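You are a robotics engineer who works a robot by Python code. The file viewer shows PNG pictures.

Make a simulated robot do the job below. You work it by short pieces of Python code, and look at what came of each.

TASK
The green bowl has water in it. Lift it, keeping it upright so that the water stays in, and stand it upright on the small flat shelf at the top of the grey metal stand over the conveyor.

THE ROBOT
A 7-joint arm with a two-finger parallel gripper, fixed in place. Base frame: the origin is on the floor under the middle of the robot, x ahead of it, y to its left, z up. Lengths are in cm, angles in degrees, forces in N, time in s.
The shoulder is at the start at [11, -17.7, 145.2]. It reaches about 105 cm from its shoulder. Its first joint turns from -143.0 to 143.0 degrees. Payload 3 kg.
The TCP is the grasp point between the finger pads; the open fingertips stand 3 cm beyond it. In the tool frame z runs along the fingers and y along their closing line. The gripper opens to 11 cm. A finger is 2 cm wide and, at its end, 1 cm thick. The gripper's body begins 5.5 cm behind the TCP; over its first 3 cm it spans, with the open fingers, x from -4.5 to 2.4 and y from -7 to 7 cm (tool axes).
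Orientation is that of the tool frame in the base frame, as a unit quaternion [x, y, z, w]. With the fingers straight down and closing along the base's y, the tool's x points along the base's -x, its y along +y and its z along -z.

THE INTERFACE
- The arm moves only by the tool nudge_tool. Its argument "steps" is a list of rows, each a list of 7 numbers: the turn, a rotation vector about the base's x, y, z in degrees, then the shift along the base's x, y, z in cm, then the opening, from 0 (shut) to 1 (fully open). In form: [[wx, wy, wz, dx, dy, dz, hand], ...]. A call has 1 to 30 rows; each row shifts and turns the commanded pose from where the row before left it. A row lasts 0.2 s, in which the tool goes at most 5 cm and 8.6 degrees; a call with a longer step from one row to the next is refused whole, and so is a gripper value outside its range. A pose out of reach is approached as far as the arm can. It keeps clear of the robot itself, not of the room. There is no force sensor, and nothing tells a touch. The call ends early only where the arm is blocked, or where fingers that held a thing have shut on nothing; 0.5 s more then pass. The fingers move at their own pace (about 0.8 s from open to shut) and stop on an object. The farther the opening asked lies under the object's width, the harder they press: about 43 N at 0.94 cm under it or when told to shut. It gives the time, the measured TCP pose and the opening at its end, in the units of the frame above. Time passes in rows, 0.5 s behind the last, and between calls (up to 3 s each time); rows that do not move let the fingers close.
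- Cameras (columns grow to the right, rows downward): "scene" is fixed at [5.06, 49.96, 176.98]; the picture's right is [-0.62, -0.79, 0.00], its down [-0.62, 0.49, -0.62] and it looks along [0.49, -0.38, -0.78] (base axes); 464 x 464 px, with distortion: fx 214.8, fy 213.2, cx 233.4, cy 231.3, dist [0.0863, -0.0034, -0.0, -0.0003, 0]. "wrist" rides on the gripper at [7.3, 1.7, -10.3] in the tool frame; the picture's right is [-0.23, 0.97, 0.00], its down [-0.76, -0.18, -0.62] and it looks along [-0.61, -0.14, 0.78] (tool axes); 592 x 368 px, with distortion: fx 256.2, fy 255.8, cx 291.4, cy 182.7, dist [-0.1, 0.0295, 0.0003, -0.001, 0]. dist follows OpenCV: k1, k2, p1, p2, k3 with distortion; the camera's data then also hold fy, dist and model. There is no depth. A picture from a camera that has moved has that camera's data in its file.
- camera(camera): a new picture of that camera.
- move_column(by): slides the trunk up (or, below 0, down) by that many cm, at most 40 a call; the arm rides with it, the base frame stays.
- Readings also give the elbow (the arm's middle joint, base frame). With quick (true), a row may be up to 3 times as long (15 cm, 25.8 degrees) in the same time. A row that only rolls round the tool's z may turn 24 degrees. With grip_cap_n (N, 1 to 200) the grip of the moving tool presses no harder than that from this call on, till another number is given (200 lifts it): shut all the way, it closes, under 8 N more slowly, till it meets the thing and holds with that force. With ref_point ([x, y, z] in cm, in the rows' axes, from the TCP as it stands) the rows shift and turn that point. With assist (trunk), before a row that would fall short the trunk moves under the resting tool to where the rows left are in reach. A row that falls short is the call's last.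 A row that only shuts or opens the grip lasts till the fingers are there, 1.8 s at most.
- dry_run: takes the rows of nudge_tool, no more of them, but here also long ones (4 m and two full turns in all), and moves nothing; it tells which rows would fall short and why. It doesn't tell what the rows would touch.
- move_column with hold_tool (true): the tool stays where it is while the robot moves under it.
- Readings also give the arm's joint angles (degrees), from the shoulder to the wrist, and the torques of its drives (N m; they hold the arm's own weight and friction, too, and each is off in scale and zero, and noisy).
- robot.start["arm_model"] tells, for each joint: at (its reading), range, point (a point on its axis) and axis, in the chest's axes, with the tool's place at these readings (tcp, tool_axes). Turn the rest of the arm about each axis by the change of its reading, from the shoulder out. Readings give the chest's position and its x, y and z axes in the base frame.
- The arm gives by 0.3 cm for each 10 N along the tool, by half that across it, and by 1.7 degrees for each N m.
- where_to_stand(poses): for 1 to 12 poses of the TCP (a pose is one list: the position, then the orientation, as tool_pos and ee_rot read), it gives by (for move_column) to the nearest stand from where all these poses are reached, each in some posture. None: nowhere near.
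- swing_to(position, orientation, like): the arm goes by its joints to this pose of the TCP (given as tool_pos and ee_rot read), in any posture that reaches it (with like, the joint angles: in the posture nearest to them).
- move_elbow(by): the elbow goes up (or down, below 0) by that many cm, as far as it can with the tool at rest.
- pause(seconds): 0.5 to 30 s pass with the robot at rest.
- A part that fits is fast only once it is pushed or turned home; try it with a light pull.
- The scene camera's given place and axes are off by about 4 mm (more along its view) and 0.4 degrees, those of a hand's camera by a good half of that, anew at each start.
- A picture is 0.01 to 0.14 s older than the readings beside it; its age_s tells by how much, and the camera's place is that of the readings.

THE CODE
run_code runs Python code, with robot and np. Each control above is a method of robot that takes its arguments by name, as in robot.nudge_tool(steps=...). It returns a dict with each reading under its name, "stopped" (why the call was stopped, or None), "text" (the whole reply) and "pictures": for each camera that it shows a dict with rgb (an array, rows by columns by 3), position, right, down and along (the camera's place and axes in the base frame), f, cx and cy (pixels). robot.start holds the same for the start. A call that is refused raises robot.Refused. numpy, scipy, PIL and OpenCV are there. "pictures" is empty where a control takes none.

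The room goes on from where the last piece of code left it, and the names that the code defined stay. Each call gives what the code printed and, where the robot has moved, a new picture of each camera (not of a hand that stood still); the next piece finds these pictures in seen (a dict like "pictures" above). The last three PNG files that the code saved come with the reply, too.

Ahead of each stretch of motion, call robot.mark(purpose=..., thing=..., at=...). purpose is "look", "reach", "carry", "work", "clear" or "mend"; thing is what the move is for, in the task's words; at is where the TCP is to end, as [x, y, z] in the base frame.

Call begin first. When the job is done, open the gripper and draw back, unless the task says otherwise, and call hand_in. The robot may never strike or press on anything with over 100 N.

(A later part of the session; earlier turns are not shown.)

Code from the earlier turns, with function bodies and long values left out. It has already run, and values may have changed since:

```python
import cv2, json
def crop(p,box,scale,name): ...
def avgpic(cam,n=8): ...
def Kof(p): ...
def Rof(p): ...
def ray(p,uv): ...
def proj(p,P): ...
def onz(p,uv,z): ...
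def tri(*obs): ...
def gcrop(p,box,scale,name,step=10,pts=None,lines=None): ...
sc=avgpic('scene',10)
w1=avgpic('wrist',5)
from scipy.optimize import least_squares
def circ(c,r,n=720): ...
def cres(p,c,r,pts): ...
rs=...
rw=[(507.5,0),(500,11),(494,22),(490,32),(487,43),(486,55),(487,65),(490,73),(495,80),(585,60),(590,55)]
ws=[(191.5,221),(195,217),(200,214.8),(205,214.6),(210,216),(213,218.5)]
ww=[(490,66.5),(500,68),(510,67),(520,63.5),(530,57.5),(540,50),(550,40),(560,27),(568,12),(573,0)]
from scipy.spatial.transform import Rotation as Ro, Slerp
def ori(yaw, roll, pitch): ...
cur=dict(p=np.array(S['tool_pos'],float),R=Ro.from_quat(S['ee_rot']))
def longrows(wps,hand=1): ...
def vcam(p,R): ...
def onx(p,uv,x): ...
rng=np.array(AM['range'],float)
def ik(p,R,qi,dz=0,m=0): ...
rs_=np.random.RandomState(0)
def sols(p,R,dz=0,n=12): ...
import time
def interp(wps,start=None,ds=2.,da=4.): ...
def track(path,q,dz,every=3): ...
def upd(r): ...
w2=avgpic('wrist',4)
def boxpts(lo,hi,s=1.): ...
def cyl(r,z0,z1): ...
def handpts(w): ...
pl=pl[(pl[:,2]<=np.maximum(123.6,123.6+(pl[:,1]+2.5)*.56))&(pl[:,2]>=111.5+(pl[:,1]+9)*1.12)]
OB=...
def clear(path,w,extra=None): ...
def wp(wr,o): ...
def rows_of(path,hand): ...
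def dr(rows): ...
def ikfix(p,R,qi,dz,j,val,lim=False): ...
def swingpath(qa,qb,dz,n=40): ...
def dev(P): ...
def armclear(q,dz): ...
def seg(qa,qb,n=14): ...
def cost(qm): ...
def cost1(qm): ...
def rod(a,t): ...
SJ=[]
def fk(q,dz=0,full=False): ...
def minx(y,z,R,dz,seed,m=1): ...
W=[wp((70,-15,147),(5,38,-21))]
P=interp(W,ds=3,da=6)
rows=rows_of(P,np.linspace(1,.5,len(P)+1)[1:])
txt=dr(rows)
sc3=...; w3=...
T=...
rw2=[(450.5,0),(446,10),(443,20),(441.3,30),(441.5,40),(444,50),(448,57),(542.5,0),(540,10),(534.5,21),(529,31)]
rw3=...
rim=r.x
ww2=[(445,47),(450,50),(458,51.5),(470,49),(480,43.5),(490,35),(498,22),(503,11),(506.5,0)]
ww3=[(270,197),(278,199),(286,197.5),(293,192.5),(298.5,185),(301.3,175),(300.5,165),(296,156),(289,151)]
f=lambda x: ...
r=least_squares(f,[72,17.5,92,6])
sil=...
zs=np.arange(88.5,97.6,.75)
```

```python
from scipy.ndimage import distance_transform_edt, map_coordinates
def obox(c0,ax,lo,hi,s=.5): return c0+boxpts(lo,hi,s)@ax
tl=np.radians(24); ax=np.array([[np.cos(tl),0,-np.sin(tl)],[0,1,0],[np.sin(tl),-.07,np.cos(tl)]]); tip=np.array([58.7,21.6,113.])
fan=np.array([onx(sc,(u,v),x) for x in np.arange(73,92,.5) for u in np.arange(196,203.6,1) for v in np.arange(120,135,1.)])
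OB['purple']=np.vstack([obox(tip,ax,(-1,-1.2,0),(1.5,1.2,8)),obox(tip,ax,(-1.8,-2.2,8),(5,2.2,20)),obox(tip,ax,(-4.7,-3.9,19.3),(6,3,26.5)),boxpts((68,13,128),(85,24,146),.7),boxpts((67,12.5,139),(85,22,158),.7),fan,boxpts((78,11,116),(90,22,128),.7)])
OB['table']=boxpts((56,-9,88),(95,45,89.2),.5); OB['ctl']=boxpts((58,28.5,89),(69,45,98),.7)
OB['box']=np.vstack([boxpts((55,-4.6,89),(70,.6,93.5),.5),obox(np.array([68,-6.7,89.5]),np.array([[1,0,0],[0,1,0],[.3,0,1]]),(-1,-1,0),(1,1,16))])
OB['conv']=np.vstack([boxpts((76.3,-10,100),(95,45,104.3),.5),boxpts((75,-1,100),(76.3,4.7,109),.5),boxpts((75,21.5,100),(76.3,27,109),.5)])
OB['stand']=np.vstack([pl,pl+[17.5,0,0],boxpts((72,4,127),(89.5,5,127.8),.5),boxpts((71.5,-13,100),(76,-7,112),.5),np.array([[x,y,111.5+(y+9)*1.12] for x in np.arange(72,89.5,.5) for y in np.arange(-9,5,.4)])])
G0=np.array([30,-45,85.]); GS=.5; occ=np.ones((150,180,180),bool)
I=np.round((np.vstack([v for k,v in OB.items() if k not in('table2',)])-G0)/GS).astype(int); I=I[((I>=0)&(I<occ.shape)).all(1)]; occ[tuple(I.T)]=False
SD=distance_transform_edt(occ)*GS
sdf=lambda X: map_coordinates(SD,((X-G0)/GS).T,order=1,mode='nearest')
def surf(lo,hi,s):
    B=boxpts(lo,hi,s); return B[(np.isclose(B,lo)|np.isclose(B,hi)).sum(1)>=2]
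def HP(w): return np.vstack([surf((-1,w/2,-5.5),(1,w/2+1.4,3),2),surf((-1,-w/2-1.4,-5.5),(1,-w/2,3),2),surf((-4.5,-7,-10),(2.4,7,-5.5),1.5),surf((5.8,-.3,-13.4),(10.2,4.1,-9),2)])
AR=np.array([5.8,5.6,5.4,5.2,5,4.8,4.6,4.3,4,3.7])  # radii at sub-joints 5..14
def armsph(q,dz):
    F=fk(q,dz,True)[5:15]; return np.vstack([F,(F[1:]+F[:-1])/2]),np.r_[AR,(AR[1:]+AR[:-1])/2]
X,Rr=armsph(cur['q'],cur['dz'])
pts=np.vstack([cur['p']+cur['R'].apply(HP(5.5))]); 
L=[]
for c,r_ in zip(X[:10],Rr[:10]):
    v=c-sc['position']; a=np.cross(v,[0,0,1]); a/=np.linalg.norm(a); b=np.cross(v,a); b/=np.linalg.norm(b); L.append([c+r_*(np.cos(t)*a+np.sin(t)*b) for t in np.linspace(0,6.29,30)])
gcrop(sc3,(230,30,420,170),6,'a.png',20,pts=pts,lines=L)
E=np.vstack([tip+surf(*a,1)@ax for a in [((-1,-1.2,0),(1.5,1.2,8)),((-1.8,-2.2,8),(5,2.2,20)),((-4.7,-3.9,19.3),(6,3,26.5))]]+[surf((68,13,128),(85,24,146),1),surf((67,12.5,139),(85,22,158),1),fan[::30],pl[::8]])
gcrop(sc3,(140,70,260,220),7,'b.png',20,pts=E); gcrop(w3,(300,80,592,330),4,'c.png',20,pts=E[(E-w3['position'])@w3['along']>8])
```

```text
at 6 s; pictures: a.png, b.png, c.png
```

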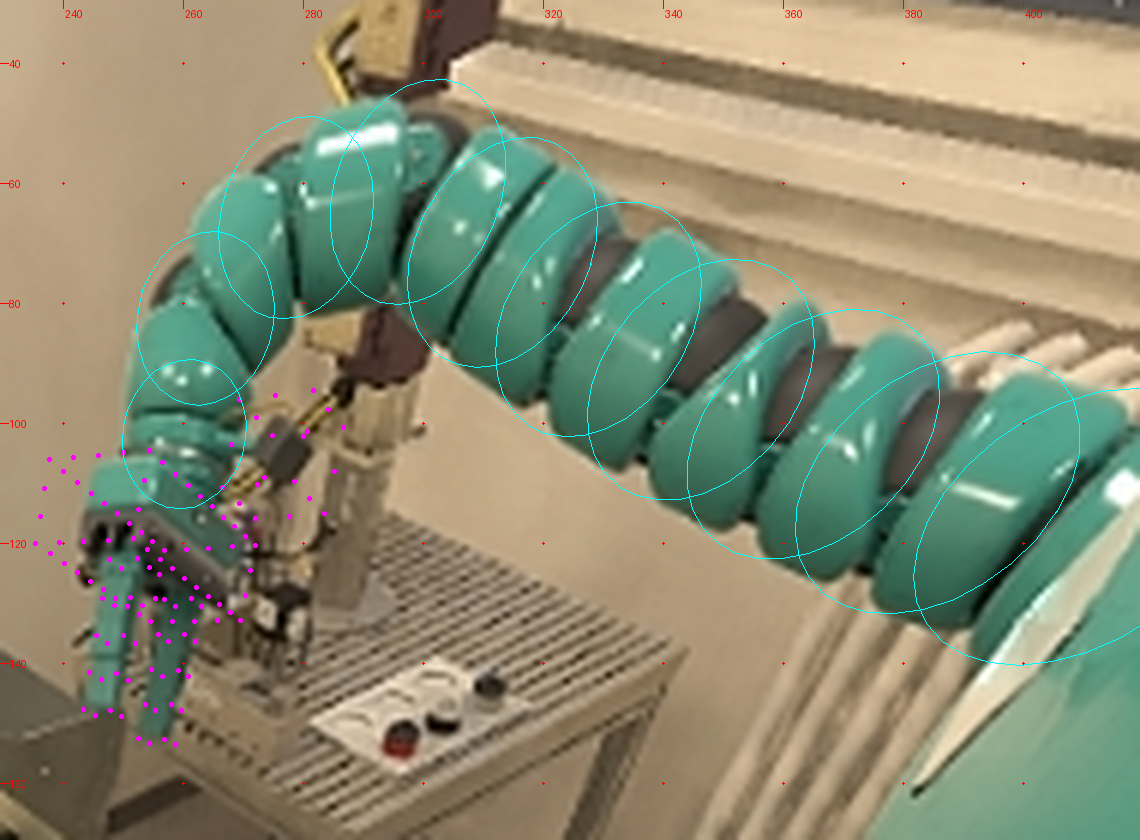

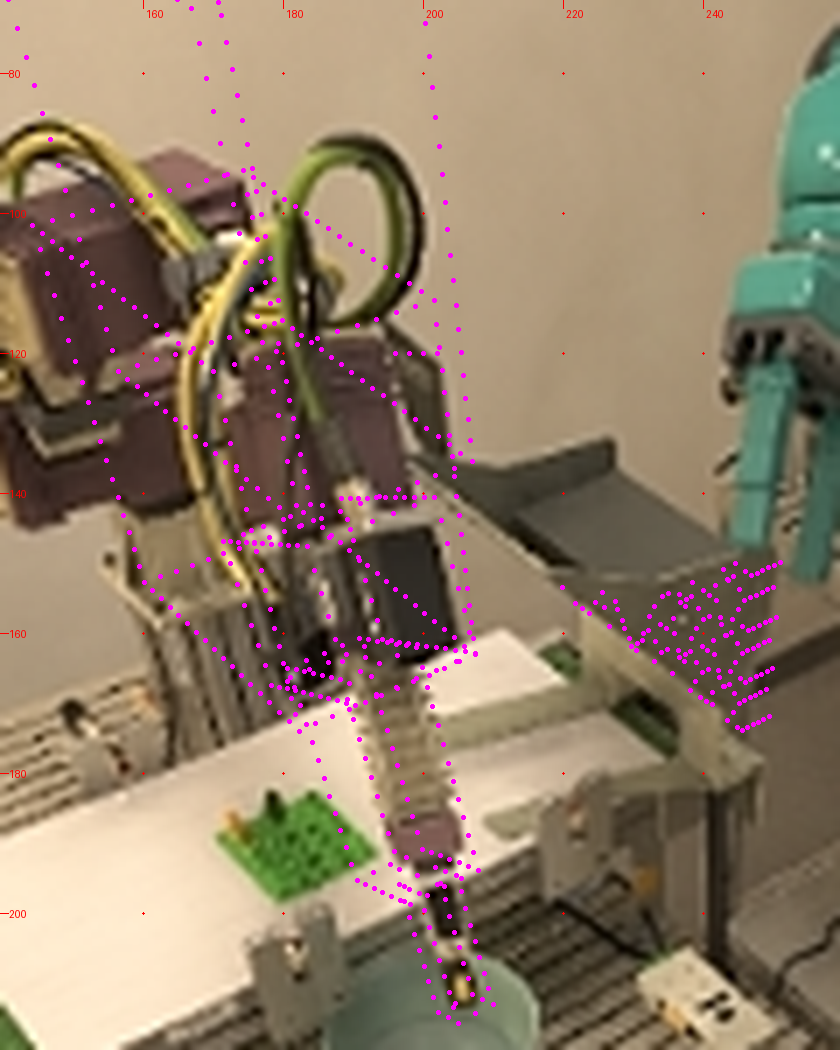

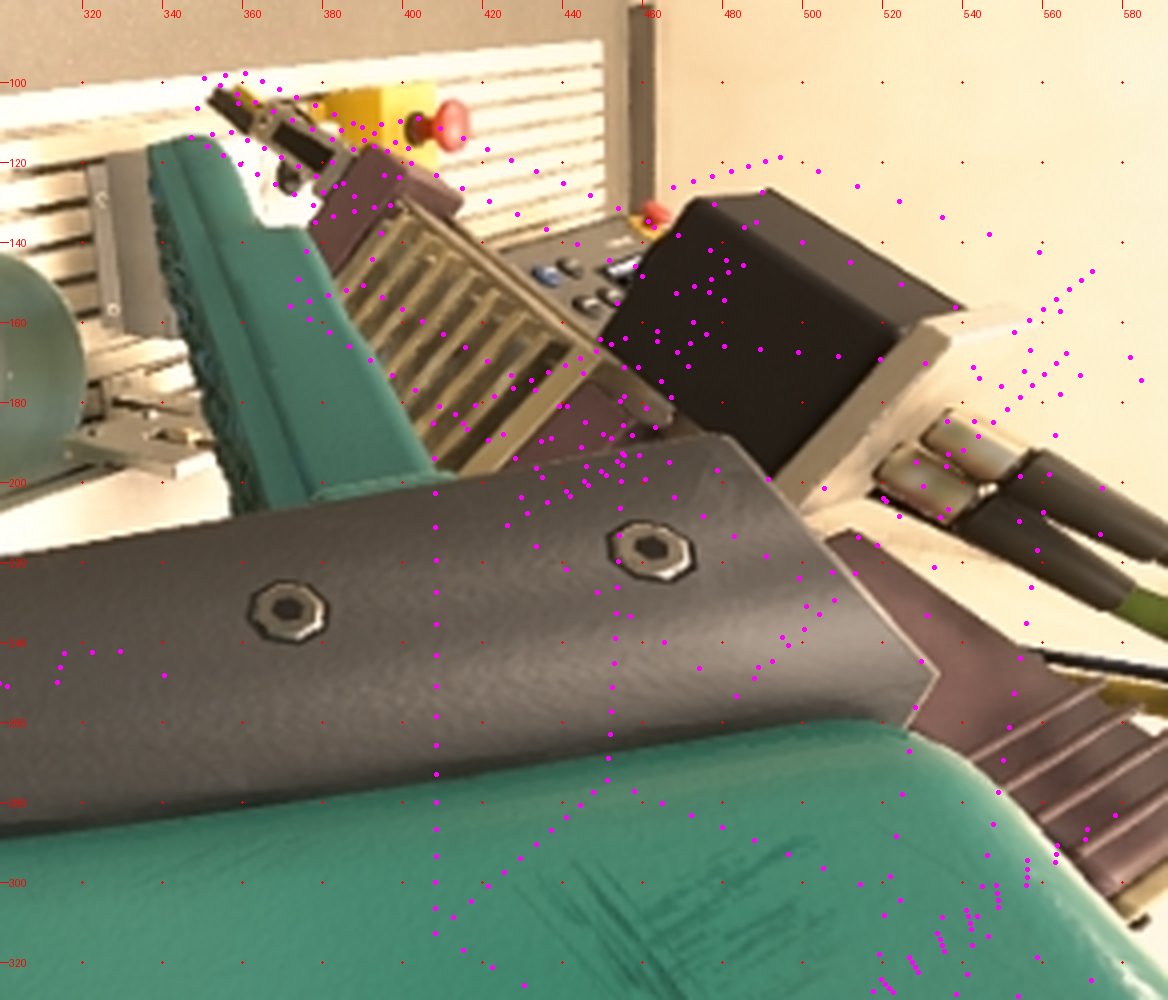

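```python
from scipy.sparse import lil_matrix
BC=np.array([71.9,17.45,97.4]); ROLL=11.5
prof=[(0,7.75),(-1.5,7.5),(-3,7.2),(-5,6.4),(-6.7,5.5),(-8.2,4.5)]
BP=np.array([[r*np.cos(t),r*np.sin(t),z] for z,r in prof for t in np.linspace(0,2*np.pi,24,endpoint=False)]+[[0,0,-8.2],[2.2,0,-8.2],[-2.2,0,-8.2],[0,2.2,-8.2],[0,-2.2,-8.2]])
OFF=np.array([0,-7.47,-.5])
def gori(yaw,pitch,flip=0): return ori(yaw,ROLL,pitch)*Ro.from_euler('z',180*flip,degrees=True)
H0=HP(.5); WQ=np.array([1,3,2,4,.6,2,.3])
def optcarry(pitch,flip,init,m=2.5,need=3.,seed=None,nfev=40,dz=13.2):
    Gm=gori(0,pitch,flip).as_matrix(); N=len(init)
    Q=[];q=np.array([25,25,-25,-5,-150,25,-140.+180*flip]) if seed is None else np.array(seed,float)
    for c,yaw in init:
        q,e=ik(np.array(c)+Ro.from_euler('z',yaw,degrees=True).apply(OFF),gori(yaw,pitch,flip),q,dz,m); Q.append(q)
    def st(q):
        p,M=fk(q,dz); B=M@Gm.T; return p,M,B,p-B@OFF
    def one(q,i):
        p,M,B,c=st(q); X,Rr=armsph(q,dz)
        nb=need if 2<i<N-3 else (1. if i in(2,N-3) else 0)
        ch=sdf(p+H0@M.T); ca=sdf(X)-Rr; cb=sdf(c+BP@B.T)
        pen=lambda d,n: np.sqrt((np.maximum(0,n-d)**2).sum())
        fix=(c-init[i][0])*(10 if i in (0,N-1,N-2) else 0)
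        if i==1: fix=np.array([0,0,10*(c[2]-init[1][0][2])])
        return np.r_[300*B[:2,2],3*pen(ch,need),3*pen(ca,need),3*pen(cb,nb),fix],c,(ch.min(),ca.min(),cb.min())
    def f(x):
        Q=x.reshape(N,7); o=[one(q,i) for i,q in enumerate(Q)]; C=np.array([a[1] for a in o])
        return np.r_[np.concatenate([a[0] for a in o]),np.c_[.4*np.diff(C,axis=0),.08*np.diff(Q,axis=0)*WQ].ravel()]
    sp=lil_matrix((8*N+10*(N-1),7*N),dtype=int)
    for i in range(N): sp[8*i:8*i+8,7*i:7*i+7]=1
    for i in range(N-1): sp[8*N+10*i:8*N+10*i+10,7*i:7*i+14]=1
    mm=np.array([3,.4,1,1,2,.4,2])*m
    lo=np.tile(rng[:,0]+mm,N); hi=np.tile(rng[:,1]-mm,N)
    r=least_squares(f,np.clip(np.ravel(Q),lo+.01,hi-.01),jac_sparsity=sp,bounds=(lo,hi),max_nfev=nfev,diff_step=None,x_scale=np.tile(1/WQ,N))
    out=[]
    for i,q in enumerate(r.x.reshape(N,7)):
        p,M,B,c=st(q); out.append((c,np.degrees(np.arctan2(B[1,0],B[0,0])),q,one(q,i)[2],np.degrees(np.arccos(min(1,B[2,2])))))
    return r.cost,out
def show(out):
    for c,y,q,cl,tl in out: print('  ',c.round(1),round(y),q.round(),np.round(cl,1),round(tl,1))
def mkinit(y0,y1,y2):
    C=[BC,(68,16,98.5),(63,13,100),(60,11,104),(58,10,109),(58,9,114),(58,8,119),(58,6,124),(59,3,129),(61,0,133),(66,-4,133.5),(71,-7,133.5),(76,-8,133.5),(80.8,-8.3,132.5),(80.8,-8.3,129.2)]
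    return [(np.array(c,float),y) for c,y in zip(C,np.interp(range(15),[0,4,7,13],[y0,y1,y1,y2]))]
RES={}
t=time.time()
for pitch,flip,ys in [(0,0,(-40,10,-20)),(-20,0,(-55,0,-50)),(0,1,(-50,60,-20))]:
    c,out=optcarry(pitch,flip,mkinit(*ys)); RES[pitch,flip]=out; print(pitch,flip,c,time.time()-t); show(out)
```

```text
0 0 535.8650296714244 4.102691411972046
   [71.2 17.1 97.8] -29 [ -10.   32.  -10.  -14. -159.   10. -138.] [2.3 4.5 0.4] 2.6
   [68.  16.1 98.5] -24 [   5.   33.  -23.  -14. -156.   11. -135.] [5.1 6.1 1.3] 0.0
   [ 65.   15.1 100.3] -14 [  18.   35.  -32.  -13. -148.   12. -144.] [6.8 6.5 3.1] 0.0
   [ 63.4  14.8 102.4] 1 [  22.   35.  -33.  -11. -150.   15. -157.] [6.  4.9 5.2] 0.0
   [ 62.6  15.1 105.8] 13 [  24.   35.  -33.   -9. -152.   19. -166.] [4.6 3.  6.2] 0.0
   [ 62.9  17.  109.5] 15 [  24.   35.  -33.   -7. -153.   21. -163.] [2.8 2.2 3.2] 0.0
   [ 66.3   9.  125. ] 18 [  37.   35.  -33.    1. -153.   33. -164.] [1.9 7.  0.7] 1.4
   [ 66.    8.7 125.2] 20 [  37.   34.  -33.    2. -157.   34. -166.] [1.9 7.1 0.6] 1.4
   [ 76.9 -18.5 132.2] -17 [  53.   35.  -26.    3. -155.   36. -155.] [11.8 22.6  2.6] 0.5
   [ 73.4 -10.7 134.4] -12 [  57.   35.  -32.    6. -152.   38. -148.] [ 8.2 21.1  2.7] 0.4
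   [ 73.5 -10.  134.5] -14 [  56.   35.  -32.    6. -154.   38. -145.] [ 8.1 21.   2.8] 0.0
   [ 76.7  -9.1 134.6] -29 [  54.   35.  -32.    6. -156.   37. -130.] [ 7.8 20.6  2.9] 0.0
   [ 77.9  -8.7 133.9] -26 [  48.   35.  -29.    5. -157.   36. -135.] [ 7.2 19.9  2.4] 0.0
   [ 80.8  -8.3 132.5] -22 [  35.   35.  -21.    3. -159.   35. -145.] [ 7.3 19.   3.7] 0.0
   [ 80.8  -8.3 129.2] -21 [  37.   35.  -23.    1. -159.   33. -147.] [ 5.6 15.9  2.1] 0.0
-20 0 76.7954583977236 8.346813440322876
   [71.8 17.5 97.4] -59 [  12.   28.  -22.   -7. -158.   15. -105.] [2.6 4.  0.2] 0.0
   [68.2 15.9 98.5] -42 [  18.   29.  -25.   -8. -156.   18. -123.] [4.5 3.1 1.3] 0.0
   [ 64.6  14.4 101.4] -31 [  23.   32.  -29.  -10. -145.   18. -137.] [6.4 3.7 4.1] 0.0
   [ 61.4  13.2 105.1] -18 [  27.   35.  -33.  -10. -140.   21. -148.] [8.2 3.7 7.4] 0.0
   [ 58.7  12.7 108.6] 0 [  29.   34.  -33.   -8. -146.   26. -157.] [6.2 2.7 4. ] 0.0
   [ 60.5   9.6 113.9] 3 [  34.   35.  -33.   -5. -148.   30. -158.] [3.  2.5 2.8] 0.0
   [ 61.1   8.7 119.4] 5 [  36.   35.  -33.   -2. -148.   34. -156.] [2.5 4.3 2.7] 0.0
   [ 62.8   7.9 122.9] -1 [  39.   35.  -33.    0. -147.   36. -148.] [2.9 6.7 2.9] 0.0
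   [ 63.3   8.3 124.8] -4 [  40.   35.  -33.    1. -145.   36. -144.] [3.  7.9 2.4] 0.0
   [ 75.1  -6.1 134.9] -51 [  53.   35.  -31.    5. -141.   38. -105.] [ 8.1 19.9  2.7] 0.0
   [ 77.6  -9.7 134.6] -59 [  54.   35.  -30.    5. -142.   37. -101.] [ 7.4 20.   3. ] 0.0
   [ 77.7 -11.3 134.6] -62 [  57.   35.  -31.    5. -142.   37. -100.] [ 7.6 20.4  3. ] 0.0
   [ 78.  -10.5 132.5] -55 [  52.   35.  -28.    4. -143.   36. -109.] [ 5.5 18.4  1.3] 0.0
   [ 80.8  -8.3 132.5] -53 [  38.   35.  -21.    3. -146.   37. -114.] [ 5.3 18.   3.7] 0.0
   [ 80.8  -8.3 129.3] -49 [  35.   33.  -20.    2. -149.   36. -120.] [ 2.6 15.1  2.1] 0.0
0 1 247.0151737584739 12.112649917602539
   [71.  17.  97.9] -38 [  -5.   33.  -16.  -14. -159.    9.   57.] [1.5 6.1 0.5] 2.8
   [66.2 18.6 98.5] -20 [   2.   34.  -23.  -14. -155.   11.   43.] [3.  6.7 1.3] 0.0
   [ 61.2  18.5 101.3] 8 [   9.   35.  -27.  -13. -149.   14.   14.] [2.9 5.9 2.9] 0.0
   [ 58.5  15.8 104.4] 33 [  15.   35.  -29.  -11. -152.   19.   -7.] [3.6 3.8 6.5] 0.0
   [ 56.   13.  107.6] 57 [  18.   34.  -30.   -8. -156.   23.  -26.] [3.  2.7 5. ] 0.0
   [ 55.9  10.1 112.3] 66 [  26.   35.  -33.   -5. -156.   27.  -31.] [2.7 2.5 3. ] 0.0
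   [ 60.8   1.9 123.2] 60 [  38.   35.  -33.    1. -156.   35.  -29.] [2.6 7.3 3.5] 0.0
   [ 60.9   0.7 124.4] 58 [  40.   34.  -33.    2. -158.   36.  -27.] [2.9 9.1 3.3] 0.0
   [ 61.6  -1.4 126.7] 53 [  44.   35.  -33.    3. -155.   37.  -24.] [ 3.  12.4  3. ] 0.0
   [ 62.9  -3.9 128.9] 44 [  48.   35.  -33.    3. -153.   38.  -17.] [ 3.  14.6  2.8] 0.0
   [ 73.1  -7.4 134.6] -7 [  51.   36.  -30.    5. -152.   38.   28.] [ 7.8 20.6  2.8] 0.0
   [ 76.2  -7.9 134.7] -18 [  48.   35.  -29.    5. -155.   37.   38.] [ 7.8 20.7  3. ] 0.0
   [ 78.3  -8.2 133.5] -19 [  42.   35.  -25.    4. -157.   37.   36.] [ 7.2 19.7  2.3] 0.0
   [ 80.8  -8.3 132.5] -23 [  36.   35.  -22.    3. -159.   35.   37.] [ 7.2 18.9  3.7] 0.0
   [ 80.8  -8.3 129.2] -21 [  37.   35.  -23.    1. -159.   33.   34.] [ 5.5 15.9  2.1] 0.0
at 6 s; pictures: none, as the robot has not moved
```

```python
def brod(a,t):
    K=np.array([[0,-a[2],a[1]],[a[2],0,-a[0]],[-a[1],a[0],0]]); return np.eye(3)+np.sin(t)[:,None,None]*K+(1-np.cos(t))[:,None,None]*(K@K)
# zero-config description
F0=fk(np.zeros(7),13.2,True); M0=fk(np.zeros(7),13.2)[1]
A0=[]
for i in range(7):
    e=np.zeros(7); e[i]=1; v=cv2.Rodrigues(fk(e,13.2)[1]@M0.T)[0].ravel(); A0.append(v/np.linalg.norm(v))
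print(np.round(A0,2))
def bfk(Q,upto=15):
    n=len(Q); R=np.broadcast_to(np.eye(3),(n,3,3)); p=np.broadcast_to(F0[0],(n,3)); P=[p]; Rs={}
    for k,(i,_) in enumerate(SJ[:upto]):
        if i not in Rs: Rs={i:brod(A0[i],np.radians(Q[:,i]))}
        R=R@Rs[i]; p=p+R@(F0[k+1]-F0[k]); P.append(p)
    return P,R
MW=np.array([3,.4,1,1,2,.4,2])
def table(pitch,flip,n=2500000,branch=0):
    Gm=gori(0,pitch,flip).as_matrix(); best=np.full((50,50,36),-9.); bq=np.zeros((50,50,36,7))
    for it in range(n//250000):
        m=250000; Q=np.zeros((m,7)); Q[:,1]=37-abs(rs_.normal(0,7,m)); Q[:,2]=-36+abs(rs_.normal(0,17,m)); Q[:,3]=rs_.uniform(-17,12,m)
        yaw=rs_.uniform(-np.pi,np.pi,m); M=brod(np.array([0,0,1.]),yaw)@Gm
        P,R=bfk(Q,10); D=R.transpose(0,2,1)@M@M0.T
        e=Ro.from_matrix(D).as_euler('ZYZ',degrees=True)  # axes -z,-y,-z
        Q[:,4]=-e[:,0]; Q[:,5]=-e[:,1]/3; Q[:,6]=-e[:,2]
        if branch==0: Q[:,4]=(Q[:,4]+180)%360-360; Q[:,5]*=-1; Q[:,6]=(Q[:,6]+180+(180 if flip else 330))%360-(180 if flip else 330)
        mg=(np.minimum(Q-rng[:,0],rng[:,1]-Q)/MW).min(1); k=mg>0; Q,mg,yaw=Q[k],mg[k],yaw[k]
        P,R=bfk(Q); d=P[-1]-F0[0]; az=np.degrees(np.arctan2(d[:,1],d[:,0])); Q[:,0]=az
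        I=np.c_[np.round(np.hypot(d[:,0],d[:,1])-40),np.round(P[-1][:,2]-92),np.round((np.degrees(yaw)-az)/10)%36].astype(int)
        k=((I>=0)&(I<best.shape)).all(1); I,Q,mg=I[k],Q[k],mg[k]; k=mg>best[tuple(I.T)]; I,Q,mg=I[k],Q[k],mg[k]; o=np.argsort(mg)
        best[tuple(I[o].T)]=mg[o]; bq[tuple(I[o].T)]=Q[o]
    return best,bq
from scipy.sparse import coo_matrix
from scipy.sparse.csgraph import dijkstra
SD32=SD.astype(np.float32)
def sdn(X):
    I=np.clip(np.round((X-G0)/GS).astype(int),0,np.array(SD.shape)-1); return SD32[I[...,0],I[...,1],I[...,2]]
def gridplan(pitch,flip,branch=0,mmin=.7):
    best,bq=table(pitch,flip,branch=branch)
    xs=np.arange(50.8,84,1.5); ys=np.arange(-23.3,22,1.5); zs=np.arange(98.5,137,1.5); yw=np.arange(-100,111,10)
    C=np.stack(np.meshgrid(xs,ys,zs,indexing='ij'),-1); sh=C.shape[:3]; C=C.reshape(-1,3)
    cb=np.min([sdn(C+b) for b in BP],0); CL=np.full((len(C),len(yw)),-1.); MG=CL.copy(); QQ=np.zeros((len(C),len(yw),7),np.float32)
    for j,y in enumerate(yw):
        p=C+Ro.from_euler('z',y,degrees=True).apply(OFF); d=p-F0[0]; az=np.degrees(np.arctan2(d[:,1],d[:,0]))
        I=np.c_[np.round(np.hypot(d[:,0],d[:,1])-40),np.round(p[:,2]-92),np.round((y-az)/10)%36].astype(int); I=np.clip(I,0,np.array(best.shape)-1)
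        mg=best[tuple(I.T)]; k=np.where((mg>mmin)&(cb>.6))[0]
        if not len(k): continue
        Q=bq[tuple(I[k].T)].copy(); Q[:,0]-=az[k]; P,_=bfk(Q)
        ca=np.min([sdn(P[5+i])-AR[i] for i in range(10)]+[sdn((P[5+i]+P[6+i])/2)-AR[i] for i in range(9)],0)
        ch=sdn(p[k][:,None]+gori(y,pitch,flip).apply(H0)).min(1)
        CL[k,j]=np.minimum(np.minimum(ca,ch),np.where(C[k,2]<100,np.maximum(cb[k],2.5),cb[k])); MG[k,j]=mg[k]; QQ[k,j]=Q
    CL4=CL.reshape(*sh,-1); cst=(1+(4/np.maximum(CL,.1))**4+(2/np.maximum(MG,.1))**2).reshape(CL4.shape); ID=np.arange(CL.size).reshape(CL4.shape); ok=CL4>.5
    r,c,w=[],[],[]
    import itertools
    for dl in itertools.product((-1,0,1),repeat=4):
        if dl<=(0,0,0,0): continue
        a=tuple(slice(max(0,-v),n-max(0,v)) for v,n in zip(dl,CL4.shape)); b=tuple(slice(max(0,v),n-max(0,-v)) for v,n in zip(dl,CL4.shape))
        k=ok[a]&ok[b]; r.append(ID[a][k]); c.append(ID[b][k]); w.append((cst[a][k]+cst[b][k])/2*np.linalg.norm(dl))
    G=coo_matrix((np.concatenate(w),(np.concatenate(r),np.concatenate(c))),shape=(CL.size,)*2).tocsr()
    near=lambda P:np.linalg.norm(C-P,axis=1).argmin()
    s=near([71.9,17.4,98.5]); g=near([80.8,-8.3,131.5]); src=[s*len(yw)+j for j in range(len(yw)) if CL[s,j]>1.5]
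    print(pitch,flip,branch,'start',[(int(y),round(float(CL[s,j]),1),round(float(MG[s,j]),1)) for j,y in enumerate(yw) if CL[s,j]>0])
    if not src: return
    D,pr,_=dijkstra(G,directed=False,indices=src,return_predecessors=True,min_only=True)
    e=g*len(yw)+D[g*len(yw):(g+1)*len(yw)].argmin(); print('cost',D[e])
    if not np.isfinite(D[e]): return
    path=[]
    while e>=0: path.append(e); e=pr[e]
    out=[(C[e//len(yw)],yw[e%len(yw)],QQ.reshape(-1,7)[e],CL.ravel()[e],MG.ravel()[e]) for e in path[::-1]]
    print('min clear',min(o[3] for o in out)); show(out[::3]+out[-1:]); return out
t=time.time(); GP={}
for a in [(0,1),(-15,1),(-20,0)]: GP[a]=gridplan(*a); print(time.time()-t)
```

```text
[[-0. -0. -1.]
 [ 0. -1.  0.]
 [-1. -0. -0.]
 [ 0. -1. -0.]
 [ 0.  0. -1.]
 [-0. -1. -0.]
 [-0.  0. -1.]]
0 1 0 start []
11.209760904312134
-15 1 0 start [(-100, 1.5, 2.1), (-90, 2.5, 3.9), (-80, 2.5, 4.0), (-70, 2.5, 5.4), (-60, 2.5, 6.1), (-50, 1.5, 5.8)]
cost 240.84890707352773
min clear 2.5
   [71.8 17.2 98.5] -60 [ -67.   28.   29.   -6. -152.   20.   54.] 2.5 6.1
   [67.3 17.2 98.5] -60 [  17.   31.  -30.  -11. -153.   12.   78.] 2.5 5.5
   [ 62.8  15.7 103. ] -30 [  19.   36.  -33.  -14. -132.   16.   37.] 5.6 3.4
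   [ 58.3  15.7 103. ] -10 [  19.   35.  -32.  -12. -142.   19.   24.] 5.7 4.3
   [ 53.8  11.2 103. ] 20 [  21.   34.  -31.  -12. -150.   21.    2.] 4.5 4.7
   [ 50.8   6.7 104.5] 50 [  19.   35.  -32.  -11. -156.   24.  -20.] 4.4 3.9
   [ 50.8   2.2 106. ] 60 [  24.   36.  -34.  -10. -157.   25.  -31.] 4.4 1.9
   [ 52.3  -2.3 104.5] 60 [  24.   36.  -32.  -12. -159.   23.  -38.] 3.0 2.4
   [ 52.3  -6.8 104.5] 60 [  31.   36.  -34.  -12. -158.   23.  -42.] 3.0 1.6
   [ 50.8 -11.3 101.5] 70 [  30.   36.  -34.  -15. -161.   20.  -54.] 2.9 1.5
   [ 50.8 -15.8 101.5] 60 [  38.   36.  -33.  -15. -158.   20.  -45.] 2.5 2.0
   [ 53.8 -20.3 103. ] 30 [  50.   36.  -33.  -13. -157.   22.  -35.] 8.6 3.0
   [ 58.3 -21.8 107.5] 20 [  56.   36.  -32.  -10. -157.   26.  -21.] 8.2 3.6
   [ 61.3 -23.3 112. ] 10 [  61.   35.  -32.   -6. -156.   30.  -12.] 6.7 3.9
   [ 62.8 -23.3 116.5] 10 [  61.   36.  -31.   -4. -156.   33.  -11.] 6.1 3.6
   [ 62.8 -23.3 121. ] 10 [  64.   35.  -32.   -2. -156.   35.   -7.] 6.1 3.8
   [ 67.3 -23.3 125.5] -10 [  66.   35.  -31.    1. -150.   37.   18.] 4.1 4.2
   [ 71.8 -23.3 130. ] -40 [  71.   35.  -33.    4. -145.   38.   48.] 4.3 3.5
   [ 76.3 -21.8 134.5] -60 [  67.   35.  -32.    5. -144.   37.   72.] 6.0 4.1
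   [ 80.8 -17.3 134.5] -60 [  55.   35.  -27.    5. -148.   37.   76.] 5.8 6.0
   [ 80.8 -12.8 134.5] -60 [  50.   35.  -27.    5. -148.   37.   76.] 5.0 6.0
   [ 80.8  -8.3 131.5] -60 [  48.   34.  -29.    4. -151.   34.   81.] 3.4 6.7
   [ 80.8  -8.3 131.5] -60 [  48.   34.  -29.    4. -151.   34.   81.] 3.4 6.7
23.847254753112793
-20 0 0 start [(-100, 1.0, 3.9), (-90, 0.5, 5.3), (-80, 0.5, 6.1), (-70, 1.5, 6.9), (-60, 2.5, 7.0), (-50, 1.5, 7.1), (-40, 0.5, 7.2)]
cost 302.93383292524084
min clear 1.7008771896362305
   [71.8 17.2 98.5] -60 [   8.   30.  -21.  -10. -150.   14. -108.] 2.5 7.0
   [67.3 17.2 98.5] -50 [  19.   30.  -28.  -10. -149.   16. -119.] 2.5 7.3
   [ 62.8  12.7 103. ] -30 [  22.   35.  -31.  -13. -132.   17. -145.] 4.6 3.6
   [ 61.3   8.2 104.5] -20 [  29.   36.  -33.  -13. -134.   20. -161.] 3.8 2.2
   [ 59.8   3.7 104.5] -10 [  35.   36.  -35.  -13. -135.   21. -166.] 3.0 1.2
   [ 61.3  -0.8 104.5] -20 [  40.   36.  -35.  -13. -135.   21. -166.] 3.0 1.2
   [ 59.8  -5.3 104.5] 0 [  49.   34.  -34.   -9. -150.   25. -167.] 3.0 1.5
   [ 59.8  -9.8 104.5] 0 [  55.   31.  -34.   -6. -161.   28. -170.] 3.2 1.0
   [ 59.8 -14.3 101.5] -10 [  59.   32.  -34.  -10. -153.   23. -167.] 4.0 2.0
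   [ 61.3 -18.8 101.5] -20 [  64.   32.  -34.  -10. -153.   23. -167.] 4.0 2.0
   [ 62.8 -23.3 106. ] -20 [  67.   33.  -33.   -8. -153.   26. -165.] 5.8 3.5
   [ 64.3 -23.3 110.5] -20 [  67.   34.  -33.   -7. -151.   28. -165.] 4.9 3.4
   [ 65.8 -23.3 115. ] -20 [  65.   34.  -31.   -4. -152.   32. -161.] 4.3 5.0
   [ 65.8 -23.3 119.5] -20 [  66.   35.  -31.   -2. -151.   35. -163.] 4.3 4.6
   [ 65.8 -23.3 124. ] -20 [  70.   35.  -32.    1. -148.   37. -155.] 4.3 3.6
   [ 70.3 -23.3 128.5] -40 [  70.   35.  -32.    2. -142.   37. -137.] 3.9 3.9
   [ 74.8 -23.3 133. ] -60 [  70.   34.  -32.    5. -142.   37. -109.] 5.9 3.8
   [ 79.3 -20.3 134.5] -70 [  61.   34.  -29.    5. -144.   37.  -98.] 6.1 6.1
   [ 80.8 -15.8 134.5] -70 [  54.   34.  -28.    5. -146.   36.  -93.] 5.2 7.3
   [ 80.8 -11.3 134.5] -70 [  50.   34.  -28.    5. -146.   36.  -93.] 5.0 7.3
   [ 80.8  -8.3 131.5] -70 [  49.   32.  -30.    7. -153.   36.  -91.] 3.4 5.7
35.25286102294922
at 6 s; pictures: none, as the robot has not moved
```

```python
for a in [(-25,0),(-30,0),(-22,1)]: GP[a]=gridplan(*a)
```

```text
-25 0 0 start [(-100, 0.5, 5.3), (-80, 0.9, 7.3), (-70, 2.5, 8.0), (-60, 1.9, 8.2), (-50, 0.3, 8.4)]
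cost 207.35132415082185
min clear 2.5
   [71.8 17.2 98.5] -70 [  12.   29.  -23.   -9. -148.   14. -106.] 2.5 8.0
   [67.3 15.7 98.5] -60 [  22.   30.  -28.  -10. -144.   14. -117.] 2.5 6.9
   [ 62.8  12.7 103. ] -40 [  25.   35.  -33.  -14. -123.   17. -145.] 5.5 3.1
   [ 61.3   8.2 104.5] -30 [  30.   36.  -33.  -13. -128.   21. -156.] 4.2 2.4
   [ 58.3   3.7 104.5] -10 [  34.   36.  -33.  -12. -137.   23. -166.] 3.0 3.2
   [ 58.3  -0.8 104.5] -10 [  40.   35.  -34.  -12. -139.   24. -168.] 3.0 2.2
   [ 59.8  -5.3 106. ] -10 [  48.   35.  -34.  -10. -143.   26. -166.] 3.6 2.0
   [ 59.8  -9.8 104.5] -10 [  55.   32.  -34.   -8. -154.   27. -166.] 3.2 1.8
   [ 59.8 -14.3 104.5] -10 [  59.   33.  -33.   -8. -152.   27. -167.] 4.0 2.7
   [ 59.8 -18.8 103. ] -20 [  66.   31.  -34.   -8. -158.   27. -166.] 5.4 2.5
   [ 62.8 -23.3 107.5] -20 [  63.   32.  -29.   -6. -156.   30. -165.] 5.8 3.4
   [ 62.8 -23.3 112. ] -20 [  67.   34.  -32.   -5. -151.   32. -163.] 5.8 4.3
   [ 64.3 -23.3 116.5] -20 [  66.   34.  -31.   -4. -149.   33. -162.] 5.3 5.1
   [ 64.3 -23.3 121. ] -20 [  69.   34.  -32.   -1. -150.   37. -158.] 5.3 4.3
   [ 67.3 -23.3 125.5] -30 [  70.   35.  -32.   -0. -142.   37. -147.] 4.1 3.8
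   [ 71.8 -23.3 130. ] -50 [  69.   36.  -30.    2. -137.   38. -126.] 4.3 3.6
   [ 76.3 -21.8 134.5] -70 [  66.   35.  -30.    4. -137.   37. -103.] 6.0 5.4
   [ 80.8 -17.3 134.5] -70 [  53.   34.  -25.    4. -141.   36.  -96.] 5.8 7.3
   [ 80.8 -12.8 134.5] -70 [  49.   34.  -25.    4. -141.   36.  -96.] 5.0 7.3
   [ 80.8  -8.3 131.5] -70 [  48.   33.  -28.    4. -144.   35.  -94.] 3.4 8.4
   [ 80.8  -8.3 131.5] -70 [  48.   33.  -28.    4. -144.   35.  -94.] 3.4 8.4
-30 0 0 start [(-90, 0.7, 7.2), (-80, 2.1, 7.8), (-70, 2.5, 9.0), (-60, 0.8, 9.7), (-50, 0.5, 10.6)]
cost 181.30225832185837
min clear 2.5
   [71.8 17.2 98.5] -70 [  16.   28.  -23.   -8. -146.   14. -107.] 2.5 9.0
   [67.3 17.2 98.5] -60 [  20.   28.  -26.   -8. -145.   16. -119.] 2.5 8.7
   [ 62.8  15.7 103. ] -50 [  26.   33.  -33.  -12. -126.   17. -136.] 5.9 3.3
   [ 58.3  14.2 103. ] -30 [  24.   35.  -32.  -13. -126.   20. -152.] 6.0 3.7
   [ 53.8   9.7 107.5] 0 [  29.   35.  -33.  -11. -138.   27. -164.] 4.1 2.7
   [ 53.8   6.7 112. ] 10 [  33.   35.  -34.   -7. -146.   32. -168.] 3.6 1.8
   [ 56.8   3.7 116.5] 10 [  37.   35.  -32.   -4. -148.   35. -165.] 3.5 3.4
   [ 59.8  -0.8 121. ] 0 [  44.   35.  -32.   -3. -145.   37. -160.] 4.3 4.0
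   [ 59.8  -5.3 121. ] 0 [  51.   36.  -34.   -3. -144.   37. -162.] 4.5 2.4
   [ 59.8  -9.8 119.5] 0 [  53.   35.  -32.   -2. -149.   38. -166.] 4.5 3.0
   [ 59.8 -14.3 119.5] 0 [  59.   35.  -32.   -2. -149.   38. -166.] 4.5 3.0
   [ 59.8 -18.8 119.5] -10 [  66.   35.  -34.   -3. -148.   37. -168.] 5.9 1.8
   [ 64.3 -23.3 122.5] -30 [  71.   35.  -32.   -1. -143.   37. -151.] 5.3 4.1
   [ 68.8 -23.3 127. ] -50 [  72.   35.  -32.    1. -137.   37. -133.] 3.8 3.8
   [ 73.3 -23.3 131.5] -60 [  71.   35.  -31.    2. -133.   37. -115.] 5.0 5.0
   [ 77.8 -20.3 134.5] -70 [  65.   34.  -29.    4. -135.   36. -100.] 5.4 6.8
   [ 80.8 -15.8 134.5] -70 [  54.   34.  -25.    4. -137.   36.  -96.] 5.2 8.0
   [ 80.8 -11.3 134.5] -70 [  49.   34.  -25.    4. -137.   36.  -96.] 5.0 8.0
   [ 80.8  -8.3 131.5] -70 [  47.   33.  -26.    3. -139.   35.  -97.] 3.4 9.8
-22 1 0 start [(-100, 2.5, 4.6), (-90, 2.5, 6.0), (-80, 2.5, 6.5), (-70, 2.5, 7.1), (-60, 2.4, 7.5), (-50, 0.5, 7.6)]
cost 339.5108257885102
min clear 1.5
   [71.8 17.2 98.5] -60 [   5.   30.  -18.   -9. -148.   15.   64.] 2.4 7.5
   [67.3 17.2 98.5] -60 [  19.   30.  -29.  -10. -149.   15.   68.] 2.5 7.4
   [ 62.8  15.7 103. ] -40 [  19.   34.  -31.  -13. -131.   17.   41.] 5.4 4.2
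   [ 58.3  14.2 103. ] -20 [  22.   35.  -32.  -13. -134.   19.   26.] 5.7 4.0
   [ 53.8   9.7 104.5] 10 [  22.   35.  -31.  -11. -149.   25.    2.] 4.7 4.8
   [ 50.8   5.2 106. ] 40 [  22.   35.  -31.  -11. -155.   27.  -12.] 3.8 4.3
   [ 50.8   0.7 106. ] 50 [  26.   36.  -33.  -10. -158.   27.  -20.] 4.0 3.0
   [ 50.8  -3.8 106. ] 60 [  28.   36.  -34.  -11. -161.   27.  -32.] 4.0 1.6
   [ 50.8  -8.3 104.5] 60 [  30.   36.  -33.  -12. -161.   26.  -33.] 3.0 1.3
   [ 50.8 -12.8 103. ] 50 [  36.   36.  -34.  -14. -160.   23.  -36.] 1.5 2.0
   [ 52.3 -15.8 103. ] 20 [  44.   36.  -32.  -14. -155.   23.  -24.] 6.5 2.9
   [ 56.8 -20.3 107.5] 10 [  55.   35.  -32.  -10. -156.   28.  -13.] 8.7 4.0
   [ 61.3 -23.3 112. ] 0 [  60.   35.  -30.   -6. -155.   31.   -1.] 6.7 4.5
   [ 61.3 -23.3 116.5] 0 [  64.   35.  -31.   -4. -155.   35.    1.] 7.1 4.5
   [ 62.8 -23.3 121. ] 0 [  62.   35.  -31.   -2. -155.   37.   -2.] 6.1 4.0
   [ 67.3 -23.3 125.5] -30 [  70.   35.  -32.    1. -144.   37.   32.] 4.1 4.1
   [ 71.8 -23.3 130. ] -50 [  71.   35.  -32.    3. -139.   38.   54.] 4.3 3.5
   [ 76.3 -21.8 134.5] -70 [  66.   35.  -31.    5. -140.   37.   78.] 6.0 5.1
   [ 80.8 -17.3 134.5] -70 [  56.   34.  -28.    5. -144.   36.   86.] 5.8 7.8
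   [ 80.8 -12.8 134.5] -70 [  52.   34.  -28.    5. -144.   36.   86.] 5.0 7.8
   [ 80.8  -8.3 131.5] -70 [  49.   34.  -29.    4. -146.   34.   86.] 3.4 7.0
   [ 80.8  -8.3 131.5] -70 [  49.   34.  -29.    4. -146.   34.   86.] 3.4 7.0
at 6 s; pictures: none, as the robot has not moved
```

```python
PITCH=-25
def mkOFF(pitch): 
    z=gori(0,pitch).apply([0,0,1]); c=np.array([0,-7.25,-1.7]); return c-1.3*z
OFF=mkOFF(PITCH); print(OFF)
def bsd(X): return sdf(X.reshape(-1,3)).reshape(X.shape[:-1])
ARR=np.r_[AR,(AR[1:]+AR[:-1])/2]
def state(Q,H):
    P,R=bfk(Q); M=R@M0; p=P[-1]; F=np.stack(P[5:15],1); F=np.concatenate([F,(F[:,1:]+F[:,:-1])/2],1)
    return p,M,bsd(p[:,None]+np.einsum('nij,kj->nki',M,H)),bsd(F)-ARR
pen=lambda d,n: np.sqrt((np.maximum(0,n-d)**2).sum(1)+1e-9)
def trajopt(Q,loc,m,ws,nfev=60):
    N=len(Q); D1=np.diff(np.eye(N),axis=0); D2=np.diff(np.eye(N),2,axis=0); D=np.vstack([D1,2.5*D2])
    def f(x):
        r,c=loc(x.reshape(N,7)); return np.r_[r.ravel(),(D@c).ravel()*ws]
    def jac(x):
        Q=x.reshape(N,7); r,c=loc(Q); Jr=np.zeros((N,r.shape[1],N,7)); Jc=np.zeros((len(D),c.shape[1],N,7))
        for j in range(7):
            Q2=Q.copy(); Q2[:,j]+=1e-3; r2,c2=loc(Q2); Jr[np.arange(N),:,np.arange(N),j]=(r2-r)*1e3; Jc[:,:,:,j]=D[:,None,:]*((c2-c)*1e3).T[None]*ws
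        return np.vstack([Jr.reshape(-1,7*N),Jc.reshape(-1,7*N)])
    lo=np.tile(rng[:,0]+MW*m,N); hi=np.tile(rng[:,1]-MW*m,N)
    r=least_squares(f,np.clip(np.ravel(Q),lo+.01,hi-.01),jac=jac,bounds=(lo,hi),max_nfev=nfev,x_scale=np.tile(1/WQ,N)); return r.x.reshape(N,7),r.cost
def bpose(c,yaw): return np.array(c)+Ro.from_euler('z',yaw,degrees=True).apply(OFF),gori(yaw,PITCH)
def resample(K,N):
    K=np.array(K,float); s=np.r_[0,np.cumsum(np.linalg.norm(np.diff(K[:,:3],axis=0),axis=1))]; u=np.linspace(0,s[-1],N); return np.array([np.interp(u,s,k) for k in K.T]).T
def carryopt(K,N=36,m=2.5,need=3.5,nb=4.):
    K=resample(K,N); Gm=gori(0,PITCH).as_matrix(); Q=[]; q=np.array([15,29,-25,-9,-147,14,-110.])
    for k in K: q,e=ik(*bpose(k[:3],k[3]),q,13.2,1); Q.append(q)
    wf=np.zeros((N,1)); wf[[0,-1]]=10
    def loc(Q,full=False):
        p,M,ch,ca=state(Q,H0); B=M@Gm.T; c=p-B@OFF; cb=bsd(c[:,None]+np.einsum('nij,kj->nki',B,BP)); yaw=np.degrees(np.arctan2(B[:,1,0],B[:,0,0]))
        if full: return [(c[i],yaw[i],Q[i],(ch[i].min(),ca[i].min(),cb[i].min()),np.degrees(np.arccos(min(1,B[i,2,2])))) for i in range(N)]
        n=np.minimum(nb,np.minimum(.5+np.arange(N)*1.,2.5+np.arange(N)[::-1]*.5))[:,None]
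        return np.c_[400*B[:,:2,2],2*pen(ch,need),2*pen(ca,need),2*pen(cb,n),(c-K[:,:3])*wf,(yaw-K[:,3])*wf[:,0]*.1],np.c_[c,.12*Q*WQ,.1*yaw]
    Q,cst=trajopt(np.array(Q),loc,m,.6); return loc(Q,True),cst
KA=[(67,16,98.6,-60),(62,13,103,-40),(57,9,107,-10),(56,6,113,5),(58,1,118,5),(60,-6,119,5),(60,-14,119,0),(63,-21,122,-20),(69,-23,127,-40),(76,-21,132,-60),(80.8,-15,132,-65),(80.8,-8.3,131.5,-65)]
KB=[(67,16,98.6,-60),(62,12,103,-40),(58,3,104.5,-10),(59,-6,105,-10),(60,-15,106,-10),(62,-21,112,-20),(64,-23,121,-20),(69,-23,127,-40),(76,-21,132,-60),(80.8,-15,132,-65),(80.8,-8.3,131.5,-65)]
t=time.time()
oA,c=carryopt(KA); print(c,time.time()-t); show(oA)
oB,c=carryopt(KB); print(c,time.time()-t); show(oB)
```

```text
[ 0.54940374 -7.48489532 -0.54545259]
80.64087308656627 3.3748631477355957
   [67.  16.  98.6] -60 [  27.   30.  -32.  -10. -142.   13. -113.] [3.5 7.  1.4] 0.0
   [ 65.5  15.2 100.1] -53 [  27.   32.  -33.  -12. -134.   15. -124.] [5.1 6.3 2.9] 0.0
   [ 64.1  14.4 101.5] -46 [  27.   34.  -33.  -12. -128.   16. -134.] [6.6 5.9 4.3] 0.0
   [ 62.7  13.5 103. ] -39 [  27.   35.  -33.  -13. -125.   18. -142.] [7.2 5.4 5.8] 0.0
   [ 61.4  12.7 104.5] -31 [  27.   36.  -33.  -13. -127.   20. -147.] [8.  4.7 7.3] 0.0
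   [ 60.3  11.9 106. ] -23 [  28.   36.  -33.  -12. -130.   22. -151.] [8.8 3.9 6.5] 0.0
   [ 59.5  10.9 107.8] -16 [  30.   36.  -33.  -11. -134.   24. -154.] [7.6 3.  5. ] 0.0
   [ 59.    9.9 109.9] -9 [  32.   36.  -33.   -9. -138.   26. -156.] [6.3 2.7 4. ] 0.0
   [ 58.8   9.  112.1] -4 [  33.   36.  -33.   -8. -140.   28. -158.] [5.2 3.  3.8] 0.0
   [ 58.8   8.2 114.3] -1 [  34.   36.  -33.   -6. -142.   30. -159.] [4.5 3.3 4.2] 0.0
   [ 59.    7.4 116.4] 1 [  36.   36.  -33.   -5. -143.   32. -159.] [3.8 3.8 4.9] 0.0
   [ 59.4   6.3 118.3] 2 [  38.   36.  -33.   -4. -143.   34. -158.] [3.2 4.7 5.5] 0.0
   [ 59.8   4.8 119.8] 2 [  40.   36.  -33.   -3. -144.   35. -158.] [3.1 5.9 5.7] 0.0
   [ 60.1   2.8 120.7] 3 [  42.   36.  -33.   -3. -144.   36. -160.] [3.1 6.4 4.6] 0.0
   [ 60.3   0.3 120.9] 4 [  44.   36.  -33.   -2. -145.   36. -162.] [3.3 6.4 4.1] 0.0
   [ 60.4  -2.6 120.6] 4 [  47.   36.  -33.   -2. -147.   37. -165.] [3.7 6.  3.9] 0.0
   [ 60.7  -5.9 120.2] 3 [  50.   35.  -33.   -1. -150.   37. -167.] [3.9 5.9 3.6] 0.0
   [ 61.2  -9.7 119.9] 0 [  55.   34.  -33.   -1. -152.   38. -167.] [3.6 7.5 3. ] 0.0
   [ 61.7 -14.1 119.9] -5 [  60.   34.  -33.   -1. -153.   38. -167.] [ 4.6 11.1  2.7] 0.0
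   [ 62.  -17.7 120.3] -9 [  64.   34.  -33.   -1. -151.   38. -167.] [ 7.9 14.7  3.4] 0.0
   [ 62.7 -20.1 121.1] -15 [  66.   35.  -33.   -1. -149.   38. -165.] [10.6 17.6  4.1] 0.0
   [ 63.8 -21.7 122.2] -21 [  68.   35.  -33.   -1. -147.   37. -161.] [12.8 19.7  4.4] 0.0
   [ 65.1 -22.7 123.4] -27 [  69.   36.  -32.   -1. -145.   37. -156.] [14.4 21.2  4.3] 0.0
   [ 66.6 -23.4 124.7] -32 [  68.   36.  -31.   -1. -143.   37. -151.] [15.5 22.3  4.2] 0.0
   [ 68.2 -23.8 126. ] -37 [  68.   36.  -30.   -0. -141.   37. -146.] [16.2 23.2  4.1] 0.0
   [ 70.  -23.8 127.3] -42 [  66.   36.  -29.   -0. -140.   37. -141.] [15.4 23.7  3.9] 0.0
   [ 71.7 -23.6 128.6] -47 [  65.   36.  -28.    0. -139.   37. -135.] [14.4 24.   4. ] 0.0
   [ 73.5 -23.  129.8] -52 [  63.   36.  -27.    1. -138.   37. -129.] [13.2 24.   3.9] 0.0
   [ 75.2 -22.2 130.9] -56 [  61.   36.  -26.    1. -138.   37. -124.] [12.1 23.7  4. ] 0.0
   [ 76.8 -21.  131.8] -60 [  59.   36.  -26.    1. -137.   36. -119.] [11.  23.3  3.9] 0.0
   [ 78.3 -19.5 132.5] -63 [  56.   36.  -25.    1. -137.   36. -114.] [10.  22.6  3.9] 0.0
   [ 79.4 -17.7 132.9] -65 [  54.   36.  -25.    1. -138.   35. -111.] [ 8.9 21.7  3.9] 0.0
   [ 80.3 -15.6 132.9] -66 [  52.   36.  -25.    1. -138.   35. -108.] [ 7.7 20.6  3.8] 0.0
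   [ 80.6 -13.3 132.6] -66 [  50.   36.  -25.    1. -138.   34. -106.] [ 6.4 19.2  3.6] 0.0
   [ 80.8 -10.8 132.1] -66 [  48.   35.  -26.    1. -139.   34. -105.] [ 4.9 17.8  3.4] 0.0
   [ 80.8  -8.3 131.5] -65 [  46.   35.  -26.    1. -139.   34. -103.] [ 4.1 16.5  3.1] 0.0
53.74718310866049 7.914762496948242
   [67.  16.  98.6] -60 [  26.   30.  -32.  -11. -141.   13. -113.] [3.6 7.  1.4] 0.0
   [65.8 14.6 99.9] -53 [  28.   32.  -33.  -11. -135.   15. -124.] [5.6 6.  2.7] 0.0
   [ 64.6  13.2 101.3] -46 [  29.   33.  -33.  -12. -131.   16. -133.] [5.8 5.3 4.1] 0.0
   [ 63.5  11.8 102.5] -39 [  30.   34.  -33.  -12. -129.   18. -141.] [6.2 4.7 5.3] 0.0
   [ 62.4  10.1 103.7] -33 [  31.   35.  -33.  -13. -129.   19. -147.] [6.7 4.2 5.4] 0.0
   [ 61.4   8.3 104.6] -27 [  32.   36.  -33.  -12. -130.   21. -153.] [7.1 3.7 4.4] 0.0
   [ 60.5   6.2 105.3] -21 [  34.   36.  -33.  -12. -132.   22. -157.] [6.1 3.2 3.8] 0.0
   [ 60.    3.7 105.6] -17 [  36.   36.  -33.  -12. -134.   23. -162.] [5.3 2.9 3.9] 0.0
   [ 59.7   0.8 105.7] -15 [  39.   36.  -33.  -12. -136.   24. -165.] [4.7 2.6 4. ] 0.0
   [ 59.7  -2.1 105.7] -13 [  42.   36.  -33.  -11. -139.   24. -167.] [4.1 2.6 4. ] 0.0
   [ 59.8  -4.6 105.7] -12 [  46.   34.  -33.  -10. -145.   26. -167.] [3.8 3.1 3.8] 0.0
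   [ 59.8  -6.8 105.7] -10 [  50.   33.  -33.   -8. -151.   27. -167.] [3.7 4.2 3.7] 0.0
   [ 59.9  -8.9 105.6] -10 [  53.   32.  -33.   -7. -156.   28. -167.] [3.5 5.8 3.7] 0.0
   [ 60.  -11.  105.2] -11 [  56.   31.  -33.   -6. -158.   29. -167.] [3.8 7.8 3.8] 0.0
   [ 60.2 -13.  105.1] -13 [  59.   31.  -33.   -6. -159.   29. -167.] [5.2 9.9 3.6] 0.0
   [ 60.4 -15.1 105.5] -15 [  61.   31.  -33.   -6. -159.   29. -167.] [ 6.9 11.9  3.6] 0.0
   [ 60.8 -17.  106.4] -17 [  63.   31.  -33.   -6. -158.   30. -167.] [ 8.5 13.6  3.9] 0.0
   [ 61.4 -18.7 107.7] -19 [  65.   32.  -33.   -5. -157.   30. -167.] [ 9.9 15.1  3.9] 0.0
   [ 62.2 -20.1 109.4] -21 [  66.   32.  -33.   -5. -156.   31. -165.] [11.3 16.4  3.9] 0.0
   [ 63.3 -21.3 111.2] -24 [  66.   32.  -32.   -4. -154.   32. -163.] [12.5 17.4  4. ] 0.0
   [ 64.6 -22.3 113.2] -27 [  66.   33.  -32.   -4. -153.   33. -161.] [13.3 18.2  4.1] 0.0
   [ 66.  -23.1 115.2] -31 [  66.   33.  -31.   -3. -151.   33. -157.] [13.6 19.1  4. ] 0.0
   [ 67.4 -23.8 117.2] -35 [  66.   34.  -30.   -3. -149.   34. -154.] [13.6 19.9  4. ] 0.0
   [ 69.  -24.3 119.2] -39 [  65.   34.  -29.   -2. -147.   34. -149.] [13.8 20.7  4.1] 0.0
   [ 70.5 -24.6 121.2] -44 [  65.   34.  -28.   -2. -146.   35. -145.] [14.3 21.4  4.1] 0.0
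   [ 72.1 -24.7 123.1] -48 [  63.   35.  -27.   -1. -144.   35. -140.] [14.8 21.9  3.9] 0.0
   [ 73.7 -24.4 124.9] -52 [  62.   35.  -27.   -1. -143.   35. -134.] [13.9 22.2  4. ] 0.0
   [ 75.3 -23.7 126.6] -56 [  61.   35.  -26.   -0. -141.   35. -129.] [12.6 22.3  4. ] 0.0
   [ 76.8 -22.7 128.1] -59 [  59.   35.  -25.    0. -141.   35. -124.] [11.3 22.1  3.9] 0.0
   [ 78.2 -21.4 129.4] -63 [  57.   35.  -25.    1. -140.   35. -119.] [10.1 21.7  4. ] 0.0
   [ 79.4 -19.8 130.5] -65 [  55.   35.  -25.    1. -140.   35. -114.] [ 9.  21.2  3.9] 0.0
   [ 80.3 -17.9 131.3] -67 [  53.   35.  -25.    1. -139.   35. -110.] [ 8.  20.5  4. ] 0.0
   [ 80.9 -15.8 131.8] -68 [  51.   35.  -25.    1. -139.   34. -107.] [ 6.9 19.7  3.8] 0.0
   [ 81.  -13.4 131.9] -67 [  49.   35.  -25.    2. -139.   34. -105.] [ 5.8 18.6  3.5] 0.0
   [ 81.  -10.9 131.8] -66 [  48.   35.  -25.    2. -140.   34. -104.] [ 4.6 17.5  3.4] 0.0
   [ 80.8  -8.3 131.5] -65 [  46.   35.  -26.    2. -140.   34. -103.] [ 4.1 16.5  3.1] 0.0
at 6 s; pictures: none, as the robot has not moved
```

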